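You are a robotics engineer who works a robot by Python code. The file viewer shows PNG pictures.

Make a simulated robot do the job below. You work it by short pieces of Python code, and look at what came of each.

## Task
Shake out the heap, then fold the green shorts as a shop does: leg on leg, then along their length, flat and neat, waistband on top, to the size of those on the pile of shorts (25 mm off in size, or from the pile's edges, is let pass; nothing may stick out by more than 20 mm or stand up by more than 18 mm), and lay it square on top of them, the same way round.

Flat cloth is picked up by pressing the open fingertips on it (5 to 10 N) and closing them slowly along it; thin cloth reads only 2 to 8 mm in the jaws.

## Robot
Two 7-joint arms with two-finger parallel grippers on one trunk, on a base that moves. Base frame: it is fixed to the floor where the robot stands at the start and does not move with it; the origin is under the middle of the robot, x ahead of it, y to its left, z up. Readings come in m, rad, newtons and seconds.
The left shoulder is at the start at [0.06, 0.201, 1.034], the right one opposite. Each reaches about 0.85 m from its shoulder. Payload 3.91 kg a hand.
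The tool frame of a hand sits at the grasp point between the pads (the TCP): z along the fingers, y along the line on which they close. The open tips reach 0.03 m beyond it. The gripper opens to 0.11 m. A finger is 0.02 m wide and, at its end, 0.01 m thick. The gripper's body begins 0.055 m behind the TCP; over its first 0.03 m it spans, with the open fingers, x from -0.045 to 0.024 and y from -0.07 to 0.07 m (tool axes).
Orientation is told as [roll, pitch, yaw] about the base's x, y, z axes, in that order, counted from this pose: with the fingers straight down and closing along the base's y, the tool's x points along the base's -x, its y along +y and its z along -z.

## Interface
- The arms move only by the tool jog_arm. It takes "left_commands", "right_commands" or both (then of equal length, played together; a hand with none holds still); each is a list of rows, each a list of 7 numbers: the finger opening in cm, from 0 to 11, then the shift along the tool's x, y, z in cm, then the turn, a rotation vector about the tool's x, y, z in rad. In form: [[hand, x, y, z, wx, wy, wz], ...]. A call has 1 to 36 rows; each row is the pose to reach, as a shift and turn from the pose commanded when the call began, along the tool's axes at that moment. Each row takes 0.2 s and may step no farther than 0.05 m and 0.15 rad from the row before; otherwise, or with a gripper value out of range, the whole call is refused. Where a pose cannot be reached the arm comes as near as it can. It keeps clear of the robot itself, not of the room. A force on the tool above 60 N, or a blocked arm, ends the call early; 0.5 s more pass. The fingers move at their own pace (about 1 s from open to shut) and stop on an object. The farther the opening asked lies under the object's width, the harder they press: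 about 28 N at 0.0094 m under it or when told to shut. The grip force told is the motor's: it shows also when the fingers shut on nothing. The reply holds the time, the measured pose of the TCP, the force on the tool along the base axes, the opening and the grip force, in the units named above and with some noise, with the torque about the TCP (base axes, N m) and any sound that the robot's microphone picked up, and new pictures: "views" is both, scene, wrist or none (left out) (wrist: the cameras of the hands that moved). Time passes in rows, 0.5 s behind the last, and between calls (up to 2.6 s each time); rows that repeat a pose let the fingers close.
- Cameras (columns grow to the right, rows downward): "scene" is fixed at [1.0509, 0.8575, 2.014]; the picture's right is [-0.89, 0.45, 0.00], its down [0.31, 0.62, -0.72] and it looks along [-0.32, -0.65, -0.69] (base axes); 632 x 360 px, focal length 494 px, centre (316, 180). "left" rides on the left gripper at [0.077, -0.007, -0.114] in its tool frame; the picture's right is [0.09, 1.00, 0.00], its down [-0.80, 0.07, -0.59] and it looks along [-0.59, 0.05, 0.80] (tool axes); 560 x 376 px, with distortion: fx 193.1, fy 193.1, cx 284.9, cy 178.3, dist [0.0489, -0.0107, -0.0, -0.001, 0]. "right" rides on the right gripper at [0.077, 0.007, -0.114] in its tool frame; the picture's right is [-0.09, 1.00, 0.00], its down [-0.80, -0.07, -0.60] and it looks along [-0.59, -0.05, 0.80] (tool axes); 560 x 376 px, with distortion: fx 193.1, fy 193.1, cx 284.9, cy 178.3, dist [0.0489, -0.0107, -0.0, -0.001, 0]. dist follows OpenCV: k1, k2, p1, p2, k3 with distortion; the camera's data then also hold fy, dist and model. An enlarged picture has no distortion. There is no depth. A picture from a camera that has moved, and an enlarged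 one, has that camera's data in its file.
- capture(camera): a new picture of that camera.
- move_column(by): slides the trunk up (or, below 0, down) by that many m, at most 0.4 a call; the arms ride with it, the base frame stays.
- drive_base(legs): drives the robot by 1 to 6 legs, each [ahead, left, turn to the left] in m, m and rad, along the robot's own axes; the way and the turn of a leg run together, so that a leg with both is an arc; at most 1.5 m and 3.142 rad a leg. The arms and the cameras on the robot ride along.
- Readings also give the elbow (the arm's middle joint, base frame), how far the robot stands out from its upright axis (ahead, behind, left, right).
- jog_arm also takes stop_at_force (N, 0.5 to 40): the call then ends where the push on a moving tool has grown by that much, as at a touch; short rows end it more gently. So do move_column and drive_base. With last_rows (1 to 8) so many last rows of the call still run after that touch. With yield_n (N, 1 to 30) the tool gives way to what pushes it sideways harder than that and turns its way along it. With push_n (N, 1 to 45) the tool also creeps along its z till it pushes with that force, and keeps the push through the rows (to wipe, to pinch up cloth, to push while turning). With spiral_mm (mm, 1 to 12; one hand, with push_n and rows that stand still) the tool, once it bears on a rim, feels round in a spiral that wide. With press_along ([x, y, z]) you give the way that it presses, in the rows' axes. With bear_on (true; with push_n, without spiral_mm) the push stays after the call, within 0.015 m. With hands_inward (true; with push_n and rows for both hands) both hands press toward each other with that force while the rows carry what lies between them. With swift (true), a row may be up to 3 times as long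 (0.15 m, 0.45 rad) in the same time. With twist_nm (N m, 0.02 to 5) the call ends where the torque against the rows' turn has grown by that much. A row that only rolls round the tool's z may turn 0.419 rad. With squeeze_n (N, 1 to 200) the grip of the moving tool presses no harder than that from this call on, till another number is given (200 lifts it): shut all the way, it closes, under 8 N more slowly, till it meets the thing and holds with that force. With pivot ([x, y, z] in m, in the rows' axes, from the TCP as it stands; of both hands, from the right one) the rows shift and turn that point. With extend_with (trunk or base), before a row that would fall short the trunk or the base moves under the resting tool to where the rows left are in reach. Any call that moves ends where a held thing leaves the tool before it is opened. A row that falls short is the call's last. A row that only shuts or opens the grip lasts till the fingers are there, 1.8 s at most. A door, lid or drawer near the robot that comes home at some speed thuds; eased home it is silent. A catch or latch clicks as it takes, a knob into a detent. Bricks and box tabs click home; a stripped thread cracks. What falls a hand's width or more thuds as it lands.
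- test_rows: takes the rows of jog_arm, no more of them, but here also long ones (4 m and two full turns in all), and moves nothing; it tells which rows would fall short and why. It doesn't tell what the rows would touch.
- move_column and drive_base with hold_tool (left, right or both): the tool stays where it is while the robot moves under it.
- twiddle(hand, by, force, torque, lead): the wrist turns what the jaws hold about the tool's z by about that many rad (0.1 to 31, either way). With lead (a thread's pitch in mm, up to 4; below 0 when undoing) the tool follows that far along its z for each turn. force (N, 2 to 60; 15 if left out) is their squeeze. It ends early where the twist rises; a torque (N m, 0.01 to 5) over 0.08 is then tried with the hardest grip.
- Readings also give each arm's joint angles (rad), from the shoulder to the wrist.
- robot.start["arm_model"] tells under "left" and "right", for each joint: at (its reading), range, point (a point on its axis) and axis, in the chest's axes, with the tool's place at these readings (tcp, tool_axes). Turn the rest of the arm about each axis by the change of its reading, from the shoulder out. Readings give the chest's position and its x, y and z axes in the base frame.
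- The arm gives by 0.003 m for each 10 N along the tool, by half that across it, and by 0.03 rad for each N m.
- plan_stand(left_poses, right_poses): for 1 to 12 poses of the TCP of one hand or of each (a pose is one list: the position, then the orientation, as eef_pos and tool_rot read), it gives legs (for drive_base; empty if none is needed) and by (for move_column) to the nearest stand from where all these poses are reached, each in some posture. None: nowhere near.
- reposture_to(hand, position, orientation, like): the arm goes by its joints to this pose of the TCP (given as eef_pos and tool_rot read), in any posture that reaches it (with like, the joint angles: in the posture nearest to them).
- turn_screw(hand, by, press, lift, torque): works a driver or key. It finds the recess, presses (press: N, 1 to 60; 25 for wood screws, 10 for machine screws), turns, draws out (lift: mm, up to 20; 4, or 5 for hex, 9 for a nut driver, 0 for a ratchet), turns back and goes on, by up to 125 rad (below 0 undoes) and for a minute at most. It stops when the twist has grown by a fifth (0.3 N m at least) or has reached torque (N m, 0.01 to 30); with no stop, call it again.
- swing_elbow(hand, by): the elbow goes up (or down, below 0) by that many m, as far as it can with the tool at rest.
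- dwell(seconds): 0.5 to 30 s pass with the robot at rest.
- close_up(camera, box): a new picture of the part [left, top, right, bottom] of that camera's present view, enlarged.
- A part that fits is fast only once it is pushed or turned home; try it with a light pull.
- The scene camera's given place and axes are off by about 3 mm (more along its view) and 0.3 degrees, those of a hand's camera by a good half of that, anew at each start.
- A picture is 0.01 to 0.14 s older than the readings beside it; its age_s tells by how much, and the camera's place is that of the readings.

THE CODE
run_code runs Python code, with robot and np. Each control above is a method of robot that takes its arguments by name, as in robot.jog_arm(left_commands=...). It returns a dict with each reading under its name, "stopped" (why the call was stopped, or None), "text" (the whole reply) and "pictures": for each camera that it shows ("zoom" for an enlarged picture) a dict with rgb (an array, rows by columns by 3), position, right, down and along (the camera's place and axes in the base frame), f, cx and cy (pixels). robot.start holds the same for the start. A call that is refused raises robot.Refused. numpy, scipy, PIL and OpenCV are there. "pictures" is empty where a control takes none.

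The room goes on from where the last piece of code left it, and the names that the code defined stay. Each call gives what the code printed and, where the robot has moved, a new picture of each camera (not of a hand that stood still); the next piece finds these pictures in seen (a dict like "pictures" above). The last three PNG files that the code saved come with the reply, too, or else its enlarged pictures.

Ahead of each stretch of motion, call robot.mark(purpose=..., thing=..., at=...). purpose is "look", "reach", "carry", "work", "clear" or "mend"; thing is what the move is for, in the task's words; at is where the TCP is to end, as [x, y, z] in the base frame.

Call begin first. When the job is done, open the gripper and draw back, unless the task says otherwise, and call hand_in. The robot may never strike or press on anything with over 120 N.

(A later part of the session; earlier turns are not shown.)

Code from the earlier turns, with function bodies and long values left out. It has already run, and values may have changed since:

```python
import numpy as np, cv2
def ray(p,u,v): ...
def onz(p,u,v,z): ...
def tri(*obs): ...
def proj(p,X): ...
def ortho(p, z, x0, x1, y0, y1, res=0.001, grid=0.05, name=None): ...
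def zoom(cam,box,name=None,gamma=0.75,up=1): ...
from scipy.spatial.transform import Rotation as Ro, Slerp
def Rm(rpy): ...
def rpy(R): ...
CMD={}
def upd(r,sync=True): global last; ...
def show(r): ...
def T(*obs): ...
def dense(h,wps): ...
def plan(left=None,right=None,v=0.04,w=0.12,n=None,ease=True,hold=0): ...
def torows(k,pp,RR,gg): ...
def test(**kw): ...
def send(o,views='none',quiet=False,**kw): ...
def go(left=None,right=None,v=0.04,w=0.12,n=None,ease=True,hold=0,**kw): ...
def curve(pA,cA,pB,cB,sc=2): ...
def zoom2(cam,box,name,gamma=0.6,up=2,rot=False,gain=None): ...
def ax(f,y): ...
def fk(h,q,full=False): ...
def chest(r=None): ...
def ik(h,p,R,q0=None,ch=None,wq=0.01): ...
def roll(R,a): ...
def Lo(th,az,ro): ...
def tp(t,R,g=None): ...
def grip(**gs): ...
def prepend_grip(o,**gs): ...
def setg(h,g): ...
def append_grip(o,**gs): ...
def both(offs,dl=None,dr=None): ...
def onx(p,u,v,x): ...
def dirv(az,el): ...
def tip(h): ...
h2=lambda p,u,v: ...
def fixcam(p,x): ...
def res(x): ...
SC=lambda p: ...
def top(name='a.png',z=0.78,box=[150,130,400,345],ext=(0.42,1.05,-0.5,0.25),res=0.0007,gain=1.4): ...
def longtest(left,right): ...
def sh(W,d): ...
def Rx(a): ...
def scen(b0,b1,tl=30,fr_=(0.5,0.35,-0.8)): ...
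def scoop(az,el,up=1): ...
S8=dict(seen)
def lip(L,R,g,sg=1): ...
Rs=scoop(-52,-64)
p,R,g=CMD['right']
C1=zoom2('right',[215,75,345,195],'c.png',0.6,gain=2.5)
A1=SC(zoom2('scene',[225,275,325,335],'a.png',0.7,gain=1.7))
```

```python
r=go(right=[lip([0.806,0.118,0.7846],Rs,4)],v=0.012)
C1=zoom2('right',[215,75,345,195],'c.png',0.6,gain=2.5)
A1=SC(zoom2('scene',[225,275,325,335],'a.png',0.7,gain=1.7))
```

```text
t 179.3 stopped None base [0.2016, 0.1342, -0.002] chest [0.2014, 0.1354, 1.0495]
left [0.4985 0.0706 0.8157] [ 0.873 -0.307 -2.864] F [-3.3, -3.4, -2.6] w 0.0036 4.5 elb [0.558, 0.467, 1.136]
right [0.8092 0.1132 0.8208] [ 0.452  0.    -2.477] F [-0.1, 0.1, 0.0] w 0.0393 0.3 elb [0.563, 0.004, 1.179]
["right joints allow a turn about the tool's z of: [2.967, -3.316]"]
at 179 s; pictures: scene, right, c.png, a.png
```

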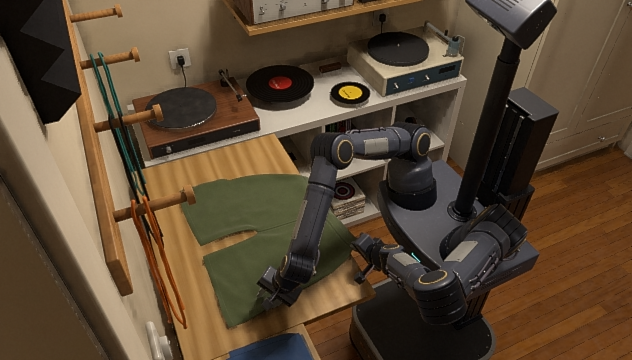

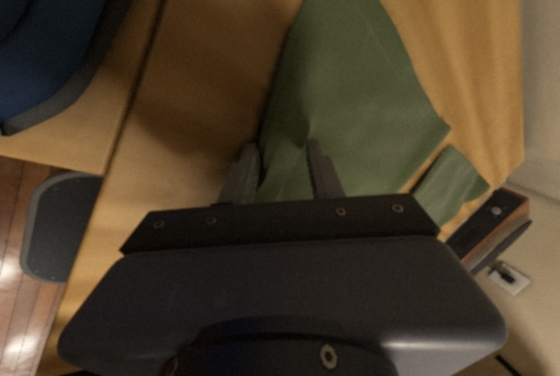

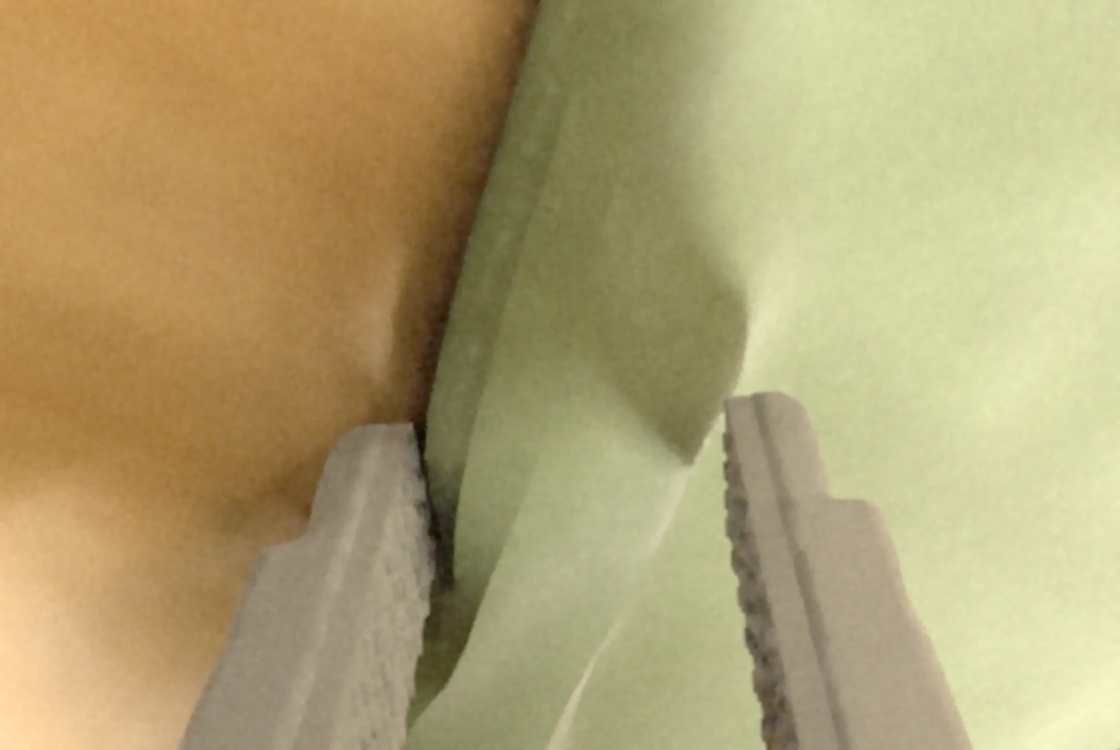

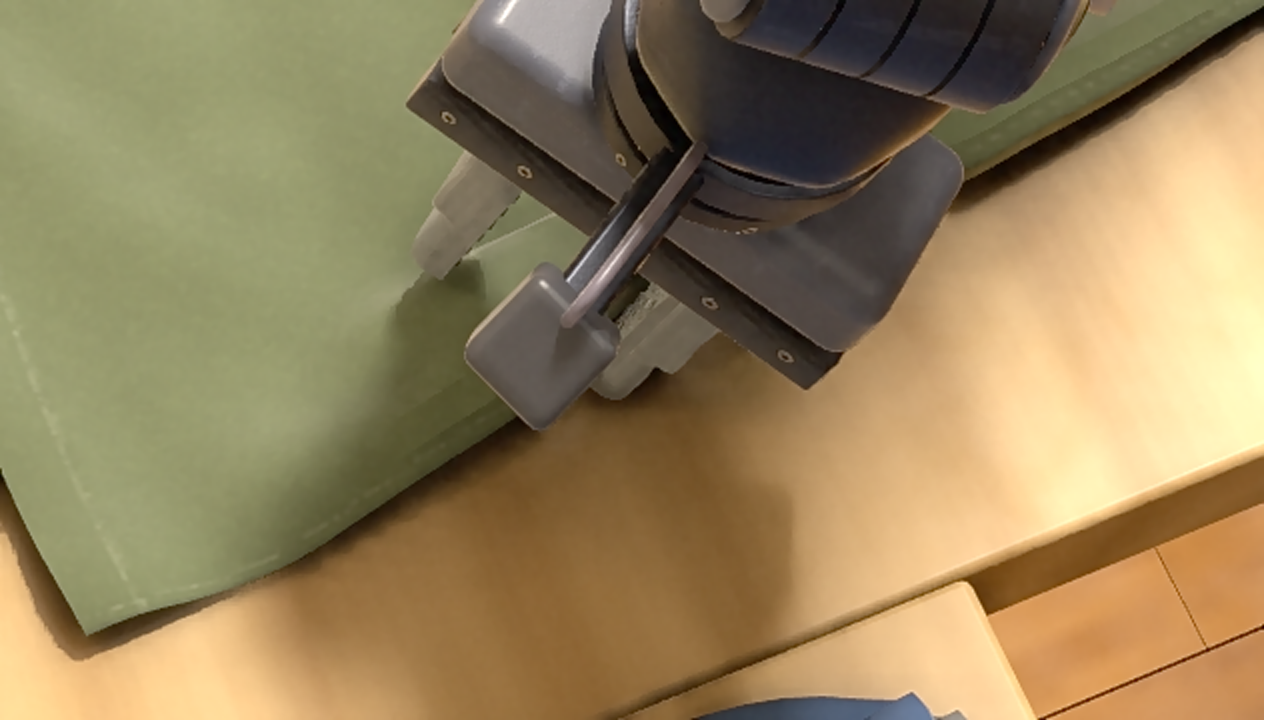

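```python
r=go(right=[lip([0.809,0.110,0.796],scoop(-50,-52),4),lip([0.828,0.096,0.799],scoop(-46,-43),4)],v=0.012,w=0.08)
C1=zoom2('right',[215,75,345,195],'c.png',0.6,gain=2.5)
A1=SC(zoom2('scene',[215,270,315,335],'a.png',0.7,gain=1.7))
```

```text
t 181.7 stopped None base [0.2017, 0.1342, -0.002] chest [0.2013, 0.1356, 1.0495]
left [0.4985 0.0708 0.8158] [ 0.873 -0.307 -2.864] F [-3.2, -3.3, -2.4] w 0.0036 4.7 elb [0.558, 0.467, 1.136]
right [0.8221 0.1009 0.834 ] [ 0.822 -0.003 -2.375] F [0.2, 0.0, -0.3] w 0.0393 0.3 elb [0.545, 0.052, 1.184]
["right joints allow a turn about the tool's z of: [2.793, -3.491]"]
at 182 s; pictures: scene, right, c.png, a.png
```

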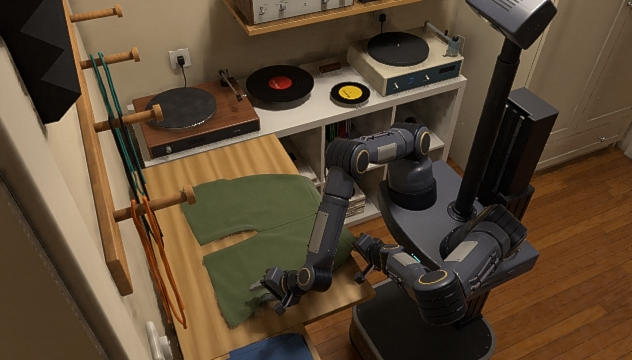

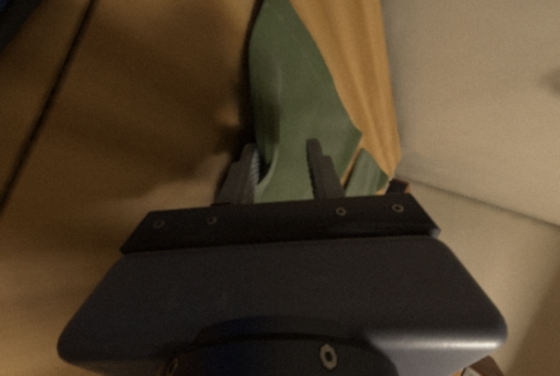

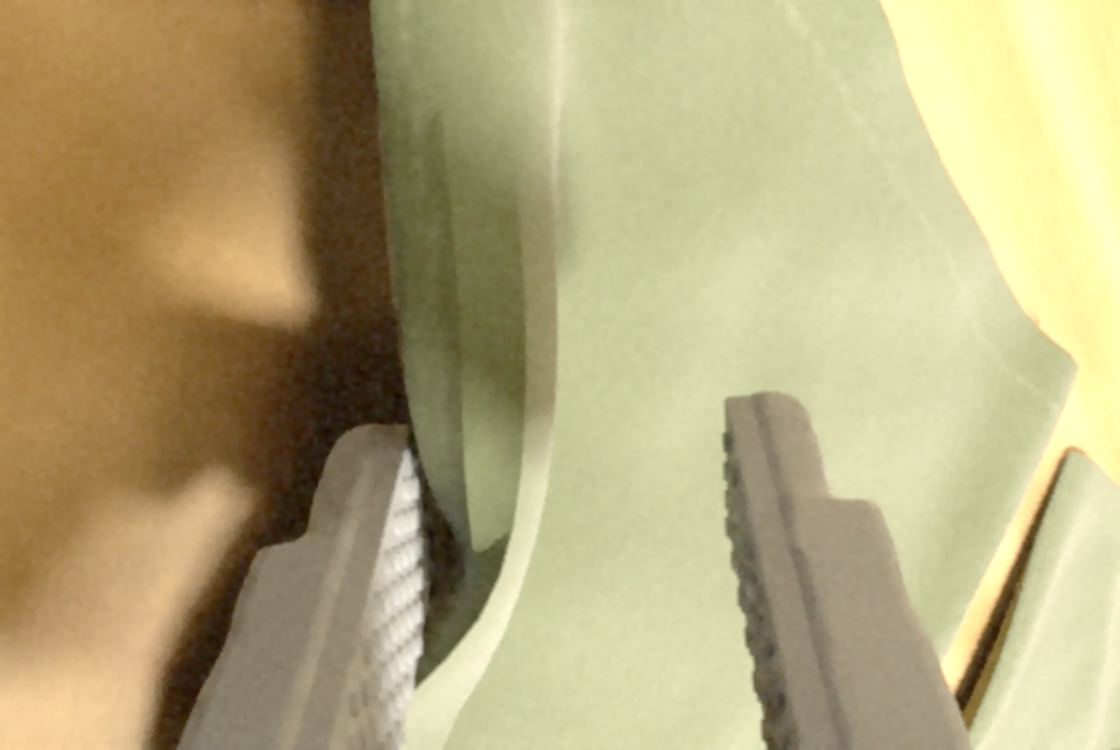

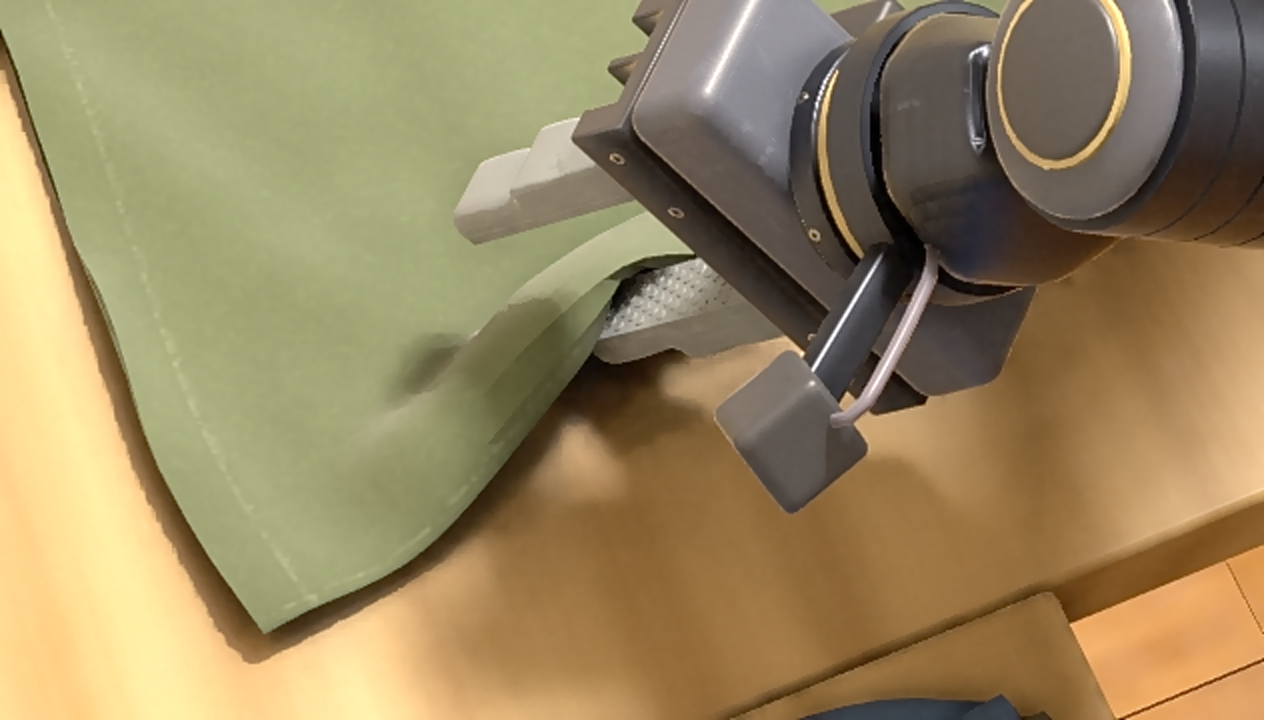

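```python
RW=[lip([0.86,0.096,0.794],scoop(-46,-43),4),lip([0.897,0.098,0.792],scoop(-46,-43),4)]
test(right=RW,v=0.015)
r=go(right=RW,v=0.015,w=0.08)
C1=zoom2('right',[215,55,345,195],'c.png',0.6,gain=2.5)
A1=SC(zoom2('scene',[195,270,295,335],'a.png',0.7,gain=1.7))
```

```text
6 rows: every row is in reach
t 183.3 stopped None base [0.2017, 0.1342, -0.002] chest [0.2015, 0.1356, 1.0495]
left [0.4985 0.0708 0.8158] [ 0.873 -0.307 -2.864] F [-3.4, -3.5, -2.5] w 0.0036 4.9 elb [0.558, 0.467, 1.137]
right [0.8913 0.1025 0.8268] [ 0.822 -0.005 -2.377] F [0.4, -0.4, -0.3] w 0.0393 0.3 elb [0.566, 0.053, 1.124]
["right joints allow a turn about the tool's z of: [2.793, -3.316]"]
at 184 s; pictures: scene, right, c.png, a.png
```

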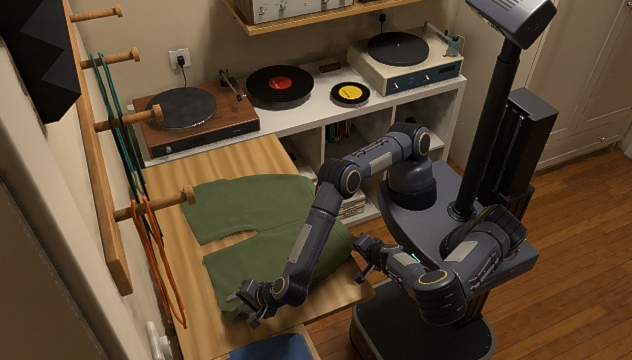

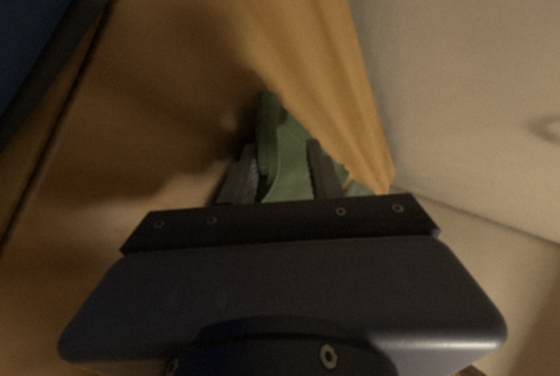

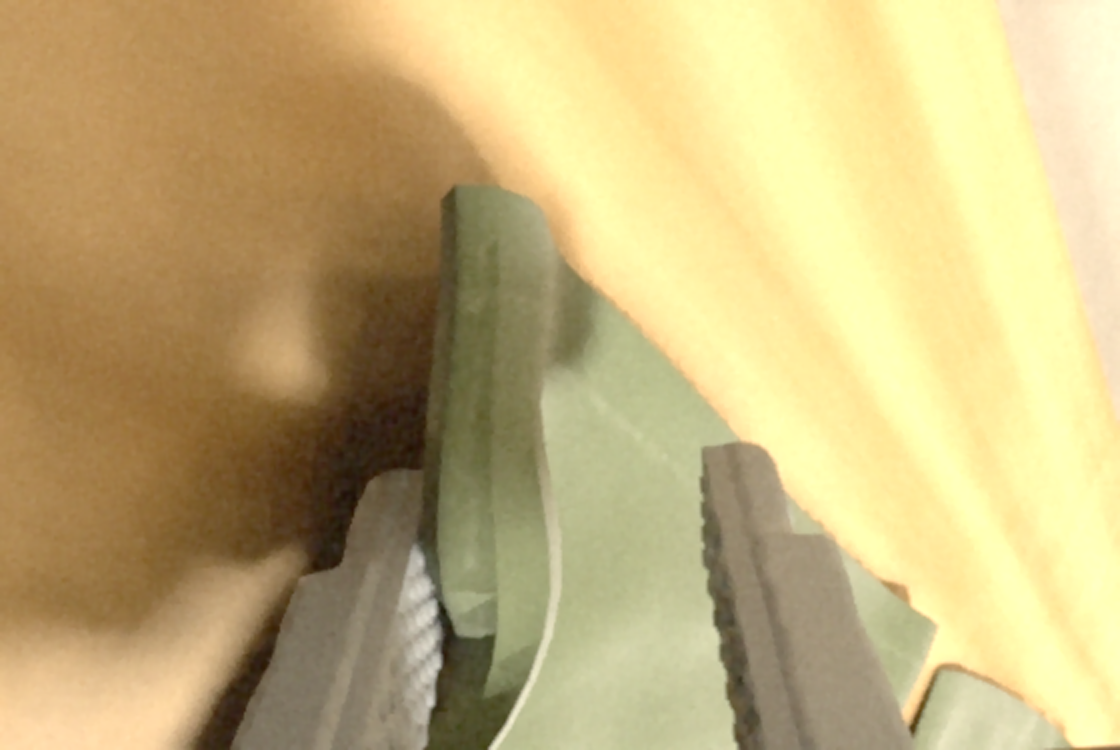

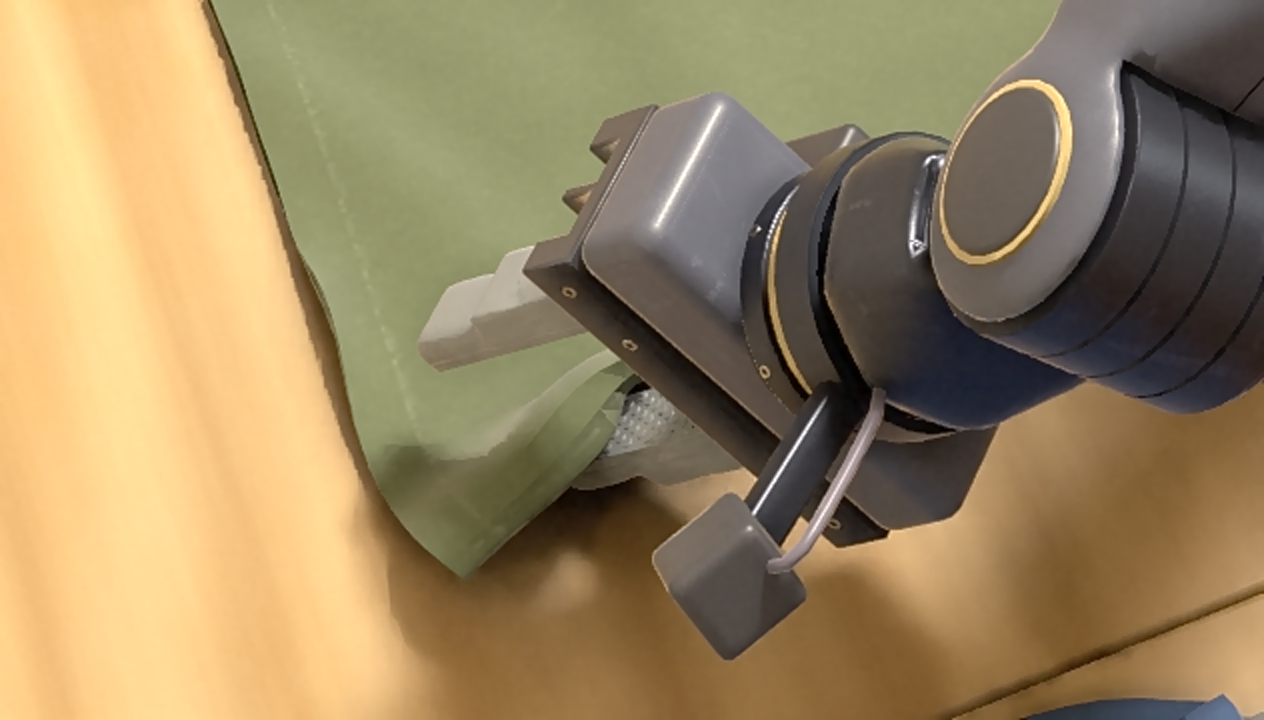

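```python
r=grip(right=0)
C1=zoom2('right',[235,75,335,195],'c.png',0.6,gain=2.5)
A1=SC(zoom2('scene',[195,270,295,335],'a.png',0.7,gain=1.7))
print(tip('right'),tip('left'))
```

```text
t 184.5 stopped None base [0.2017, 0.1342, -0.002] chest [0.2014, 0.1356, 1.0495]
left [0.4985 0.0708 0.8157] [ 0.873 -0.307 -2.864] F [-3.3, -3.4, -2.6] w 0.0036 4.4 elb [0.558, 0.467, 1.136]
right [0.891  0.1026 0.8269] [ 0.822 -0.005 -2.375] F [0.3, -0.1, -0.4] w 0.0027 27.8 elb [0.566, 0.053, 1.125]
["right joints allow a turn about the tool's z of: [2.793, -3.316]"]
[0.90647512 0.08818823 0.80662707] [0.49919742 0.04729588 0.79732534]
at 185 s; pictures: scene, right, c.png, a.png
```

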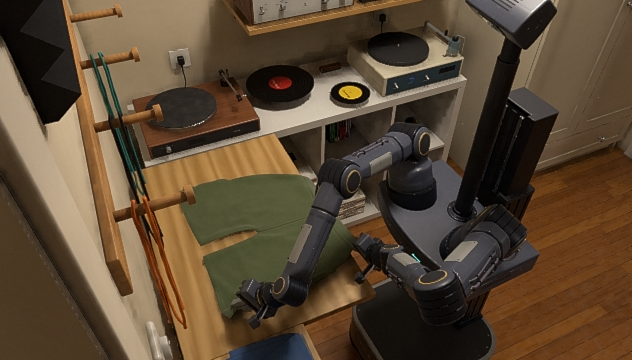

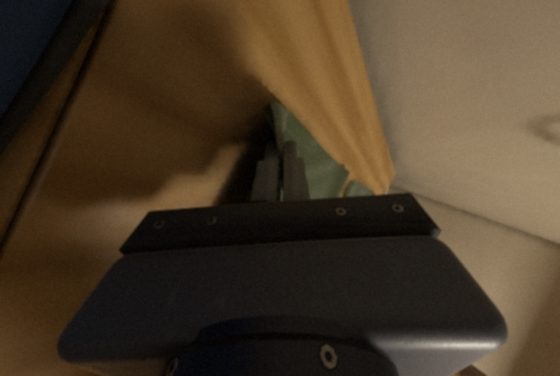

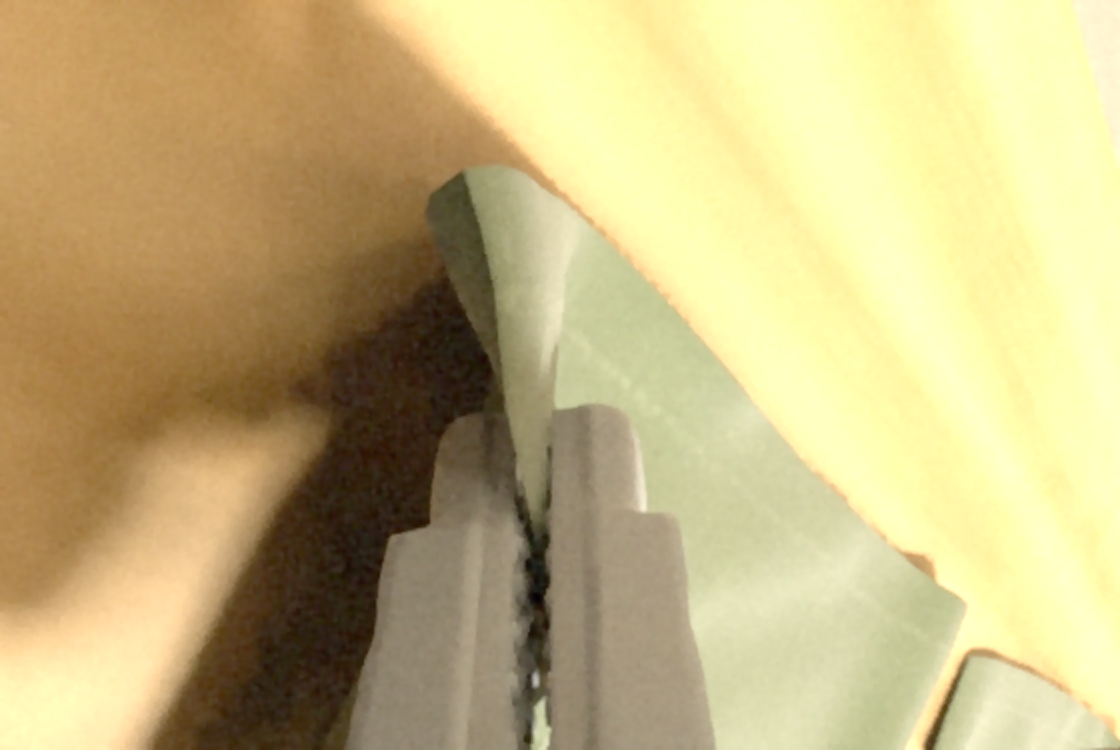

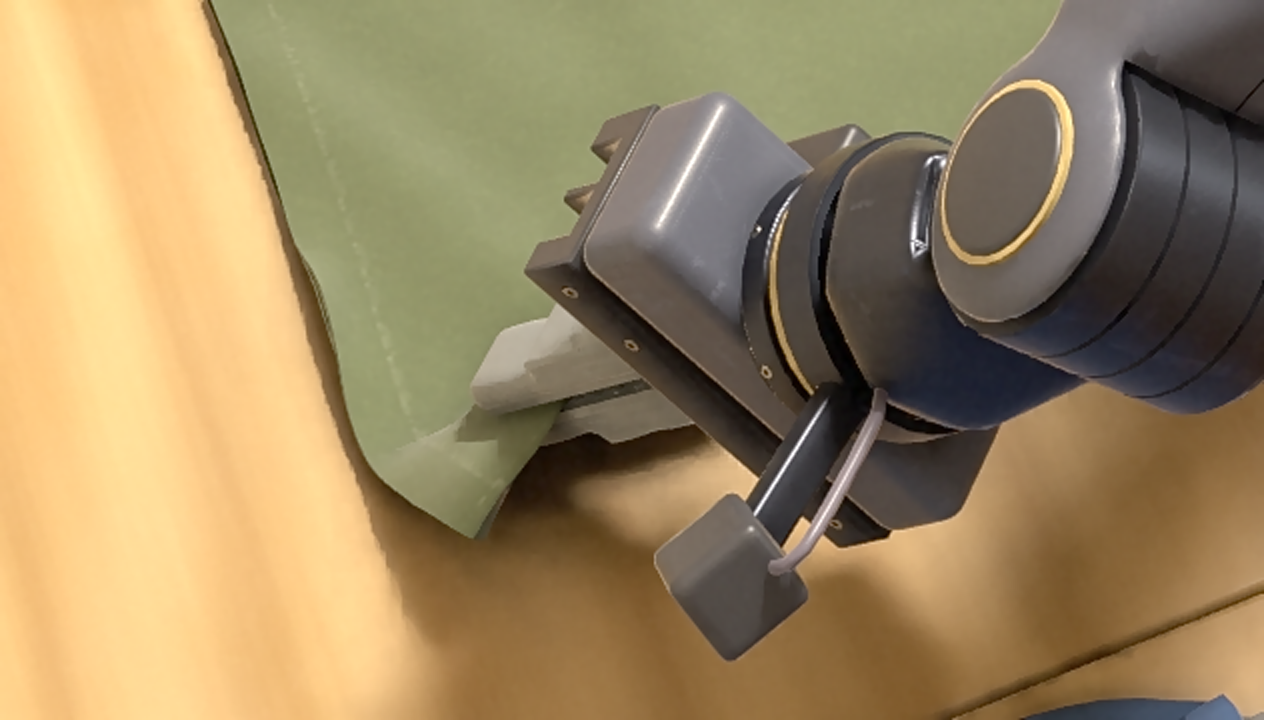

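```python
robot.mark(purpose='work',thing='green shorts: fold leg on leg',at=[0.87,-0.43,0.83])
RL0=CMD['left'][1];RH0=CMD['right'][1]
RLm=ax([0.03,-0.1,-1],[0.1,-1,0]);RHm=ax([0.58,-0.08,-0.81],[0,-1,0])
def mix(A,B,t): return Slerp([0,1],Ro.from_matrix(np.array([A,B])))(t).as_matrix()
LW=[tp([0.499,0.022,0.852],mix(RL0,RLm,0.45),0),tp([0.497,-0.025,0.905],RLm,0)]
RW=[tp([0.904,0.052,0.895],mix(RH0,RHm,0.45),0),tp([0.899,-0.035,0.972],RHm,0)]
test(left=LW,right=RW,v=0.028,w=0.11)
r=go(left=LW,right=RW,v=0.028,w=0.11)
if r['stopped'] is None and r['right_grip_width']>0.0015:
    r=robot.drive_base(legs=[[0.0,-0.228,0]]);upd(r);show(r)
print(tip('left'),tip('right'))
A1=SC(zoom2('scene',[150,140,390,330],'a.png',0.7,gain=1.6))
```

```text
11 rows: every row is in reach
t 187.8 stopped None base [0.2016, 0.1342, -0.002] chest [0.2009, 0.134, 1.0499]
left [ 0.4959 -0.0241  0.9353] [ 0.098  0.023 -3.04 ] F [-2.4, -2.8, -4.7] w 0.0035 4.1 elb [0.36, 0.198, 1.341]
right [ 0.8816 -0.0338  0.9962] [0.078 0.62  3.14 ] F [-0.3, -0.8, -0.5] w 0.0027 28.3 elb [0.496, -0.132, 1.282]
["left joints allow a turn about the tool's z of: [1.745, -2.269]", "right joints allow a turn about the tool's z of: [2.618, -3.84]"]
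t 189.9 stopped None base [0.1994, -0.0926, 0.005] chest [0.2009, -0.0929, 1.0499]
left [ 0.496  -0.2508  0.9352] [ 0.098  0.023 -3.04 ] F [-2.5, -2.6, -4.6] w 0.0035 4.9 elb [0.36, -0.029, 1.341]
right [ 0.8817 -0.2606  0.9957] [0.078 0.62  3.14 ] F [-0.3, -0.8, -0.4] w 0.0027 28.1 elb [0.496, -0.359, 1.282]
[ 0.49698078 -0.25365053  0.90535184] [ 0.89907431 -0.2629653   0.97135788]
at 191 s; pictures: scene, right, left, a.png
```

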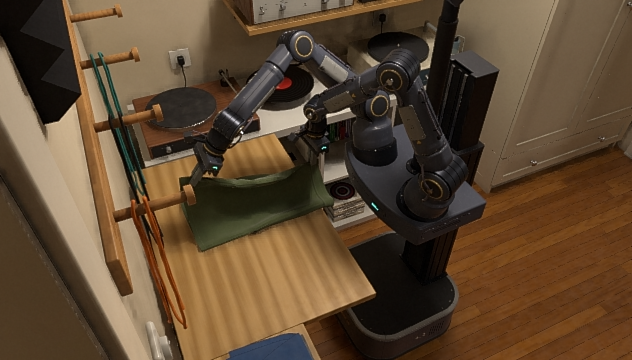

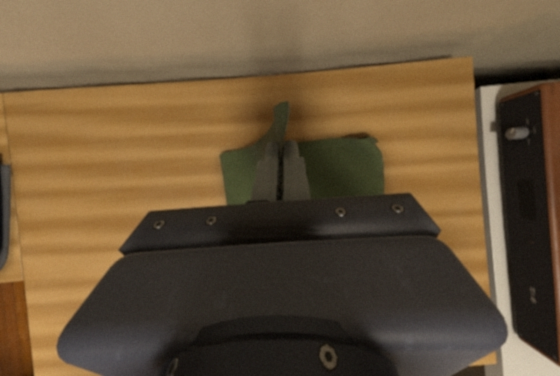

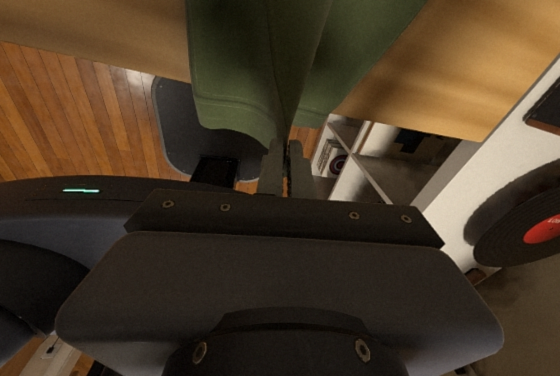

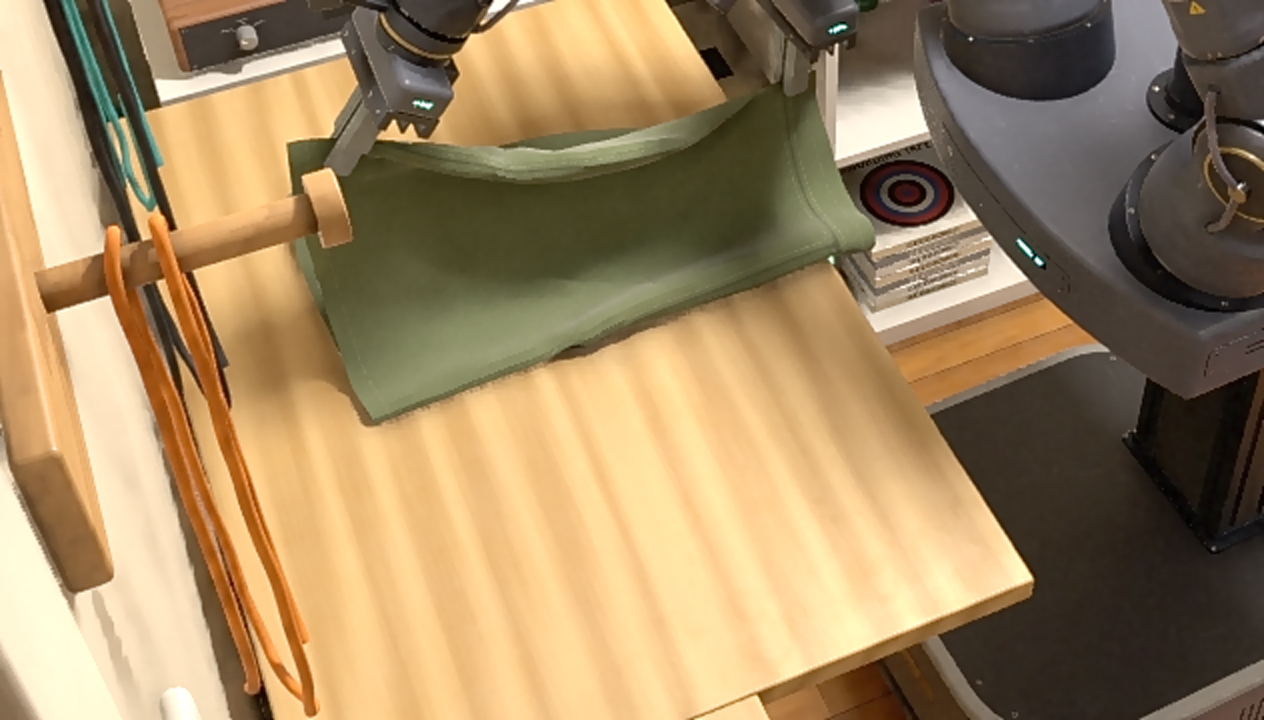

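```python
S9=dict(seen)
C1=zoom2('right',[210,90,400,210],'c.png',0.7,gain=2)
B1=zoom2('left',[180,40,380,170],'b.png',0.7,gain=2)
C2=dict(C1);C2['rgb']=(np.clip(C1['rgb']/255.*2,0,1)**0.7*255).astype(np.uint8)
ortho(C2,0.78,0.8,1.0,-0.5,-0.1,res=0.0004,grid=0.025,name='a.png');
```

```text
at 191 s; pictures: c.png, b.png, a.png
```

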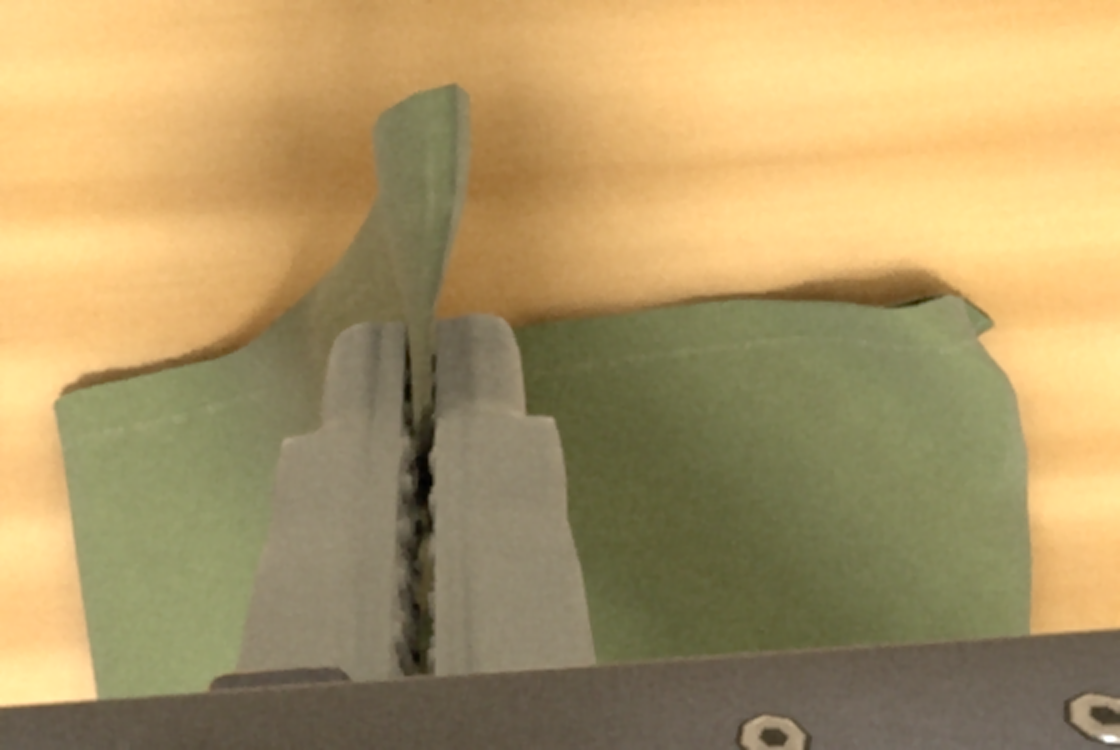

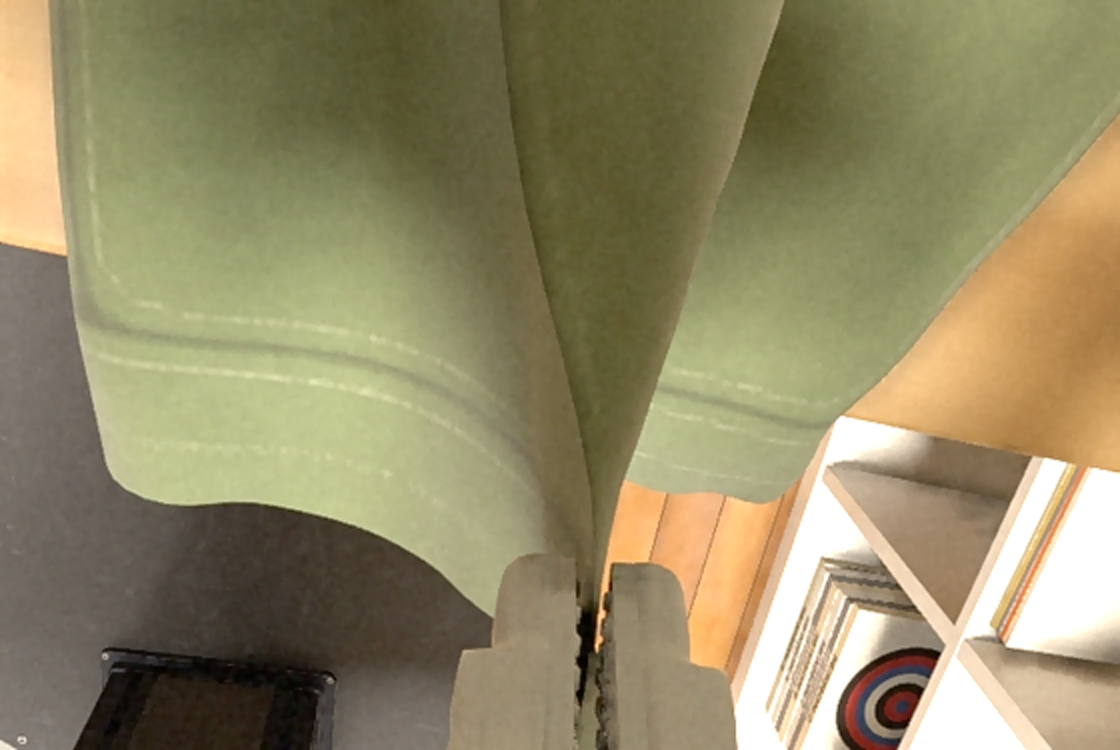

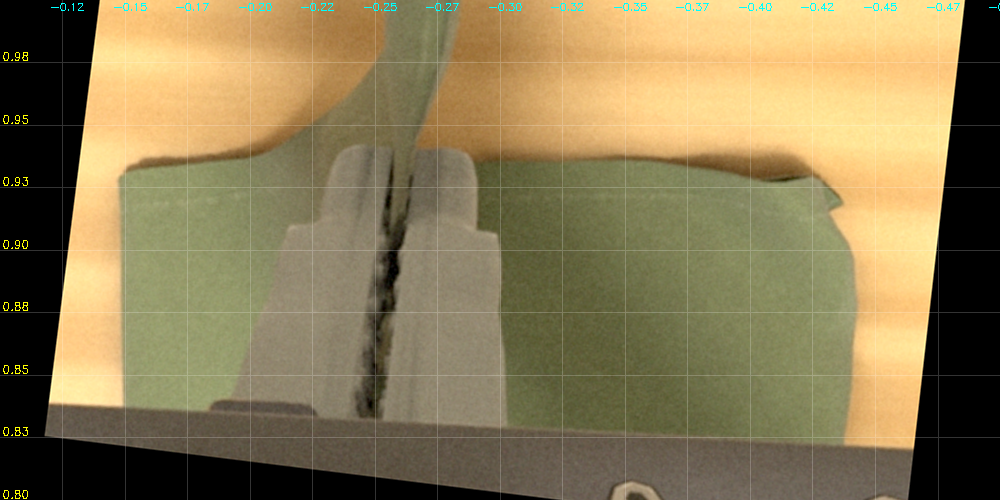

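```python
print(onz(B1,840/2,415/2,0.78),onz(B1,85/2,320/2,0.79))
RLe=ax([0.0,0.45,-0.89],[0,-1,-0.3]);RHe=scoop(42,-48,-1)
RLm=CMD['left'][1];RHm=CMD['right'][1]
LW=[tp([0.495,-0.295,0.858],mix(RLm,RLe,0.55),0),tp([0.494,-0.317,0.803],RLe,0)]
RW=[tp([0.893,-0.365,0.895],mix(RHm,RHe,0.55),0),tp([0.889,-0.418,0.806],RHe,0)]
test(left=LW,right=RW,v=0.025,w=0.11)
r=go(left=LW,right=RW,v=0.025,w=0.11)
print(r['left_joint angles'],r['right_joint angles'])
Z9=top('a.png',z=0.785,ext=(0.42,1.0,-0.52,-0.05),res=0.0006,box=[160,140,350,270])
C1=zoom2('right',[180,60,400,210],'c.png',0.7,gain=2)
B1=zoom2('left',[180,0,400,200],'b.png',0.7,gain=2)
```

```text
[ 0.50091448 -0.33001325  0.78      ] [ 0.49687921 -0.15354232  0.79      ]
12 rows: every row is in reach
t 193.4 stopped None base [0.1993, -0.0924, 0.005] chest [0.2008, -0.0938, 1.0494]
left [ 0.4938 -0.3298  0.8304] [-4.700e-01 -2.000e-03  3.142e+00] F [-2.3, -2.4, -4.7] w 0.0035 4.5 elb [0.372, -0.182, 1.176]
right [ 0.8743 -0.4312  0.828 ] [-0.731  0.     2.304] F [-0.7, -0.9, 0.7] w 0.0027 28.8 elb [0.475, -0.551, 1.078]
["left joints allow a turn about the tool's z of: [1.222, -2.269]", "right joints allow a turn about the tool's z of: [2.618, -3.665]"]
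[-1.229, 1.515, -0.229, 0.934, -0.094, 1.452, -1.97] [0.822, 1.222, 0.916, 1.04, 2.492, -0.735, 0.581]
at 194 s; pictures: scene, right, left, a.png, c.png, b.png
```

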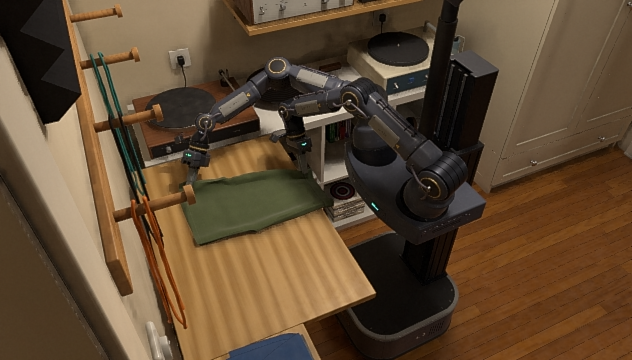

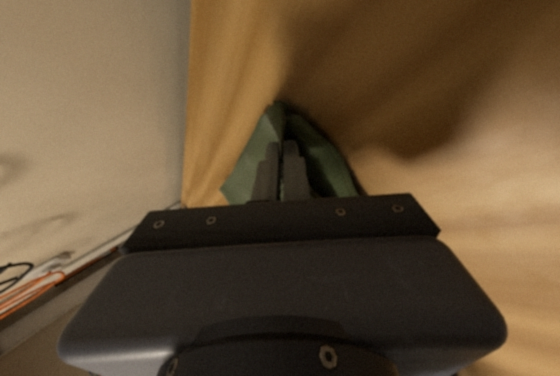

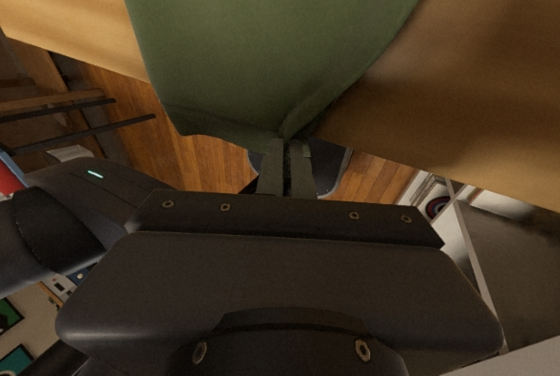

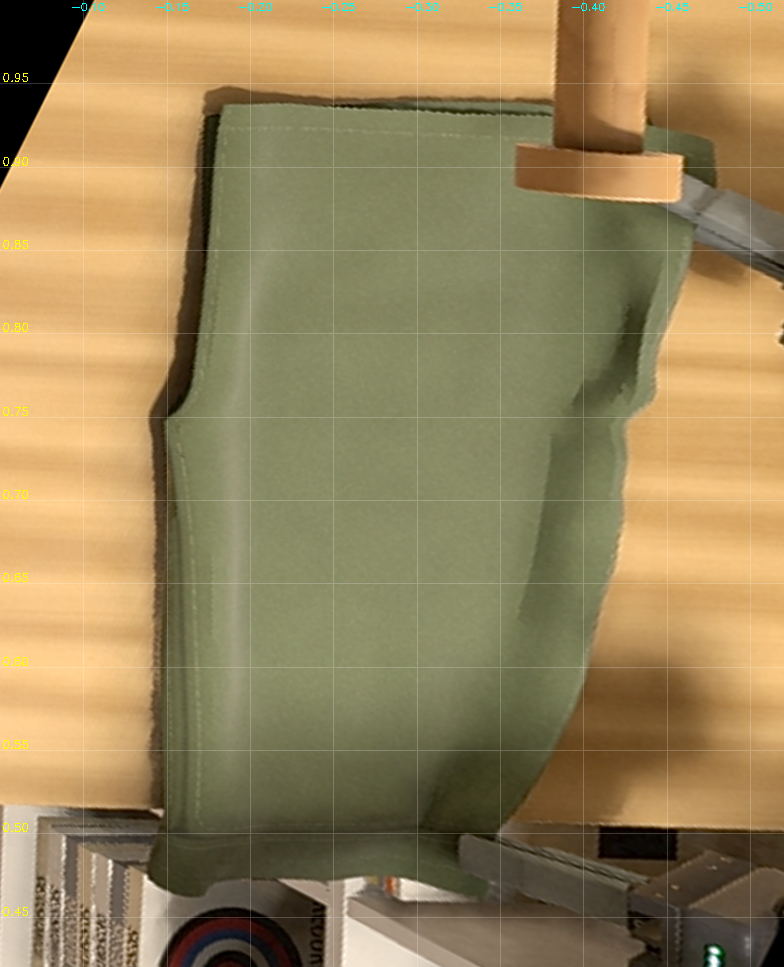

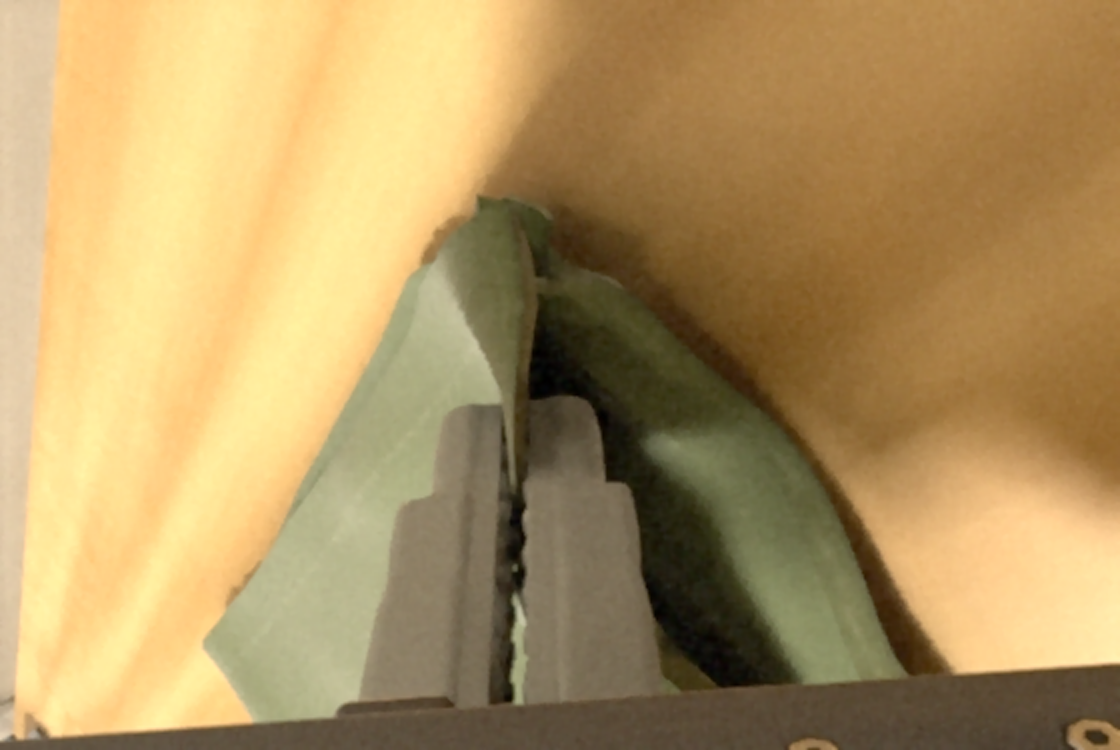

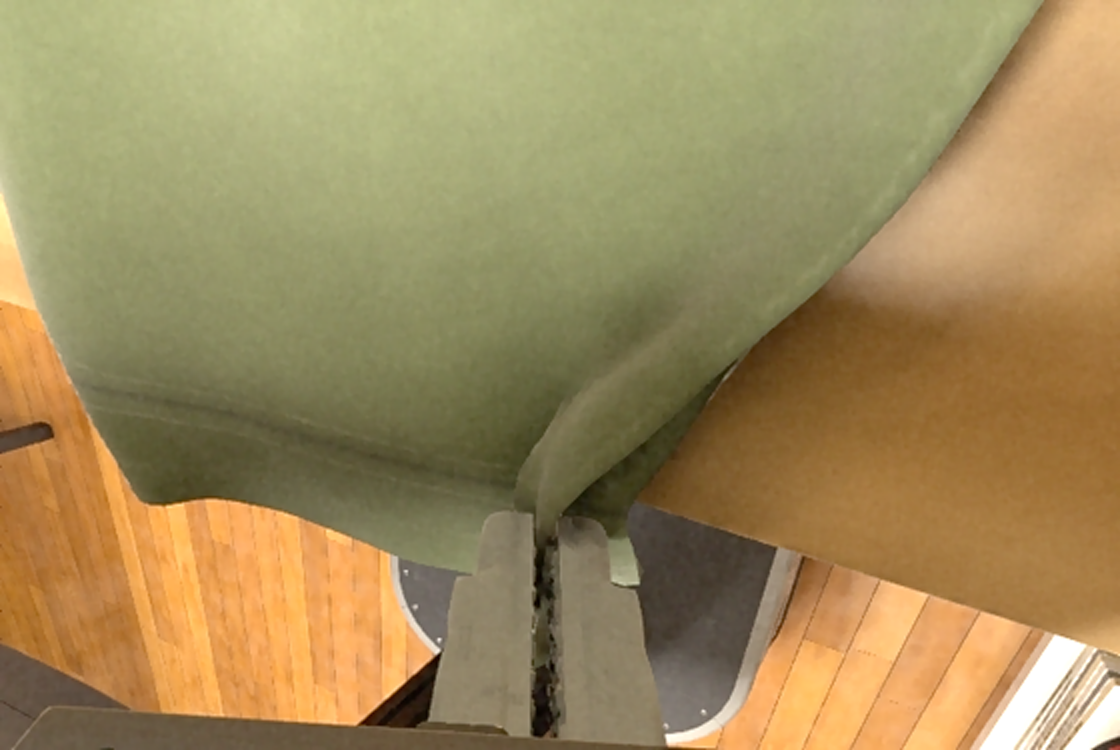

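```python
robot.mark(purpose='clear',thing='green shorts, leg on leg',at=[0.72,-0.42,0.96])
tl_=tip('left');tr_=tip('right');RLe=CMD['left'][1];RHe=CMD['right'][1]
r=go(right=[tp(tr_+[0.003,0,-0.002],RHe,0)],n=1,quiet=True)
setg('left',2.4);setg('right',2.4)
LW=[tp(tl_+[0,-0.016,0.018],RLe,2.4),tp([0.495,-0.325,0.86],mix(RLe,RLm,0.3),3),tp([0.50,-0.22,0.92],RLm,4),tp([0.50,-0.06,0.93],ax([0.2,-0.45,-0.87],[0.2,-1,0.5]),6)]
RW=[tp(tr_+[-0.008,-0.032,0.003],RHe,2.4),tp([0.865,-0.468,0.84],RHe,3),tp([0.79,-0.45,0.90],scoop(45,-52,-1),4),tp([0.68,-0.42,0.93],scoop(50,-55,-1),5)]
o=prepend_grip(plan(left=LW,right=RW,v=0.03,w=0.12))
print(robot.test_rows(left_commands=o['left'][0],right_commands=o['right'][0])['text'])
r=send(o)
print(r['left_joint angles'],r['right_joint angles'])
Z9=top('a.png',z=0.785,ext=(0.42,1.0,-0.52,-0.05),res=0.0006,box=[160,140,350,270])
```

```text
["right joints allow a turn about the tool's z of: [2.618, -3.665]"]
every row is in reach
t 199.0 stopped None base [0.1993, -0.0924, 0.005] chest [0.2, -0.0924, 1.0499]
left [ 0.4944 -0.0458  0.9561] [ 0.503  0.098 -2.896] F [-3.1, -3.1, -3.2] w 0.0585 0.0 elb [0.314, 0.196, 1.372]
right [ 0.6691 -0.4325  0.9541] [-6.110e-01  2.000e-03  2.442e+00] F [-0.4, -0.9, 0.5] w 0.0505 0.1 elb [0.3, -0.587, 1.211]
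["left joints allow a turn about the tool's z of: [1.745, -6.283]", "right joints allow a turn about the tool's z of: [2.443, -4.014]"]
[-0.497, 0.188, -0.072, 2.454, 0.152, 0.267, -2.67] [1.388, 0.73, 1.285, 1.777, 2.515, -0.838, 0.675]
at 199 s; pictures: scene, right, left, a.png
```

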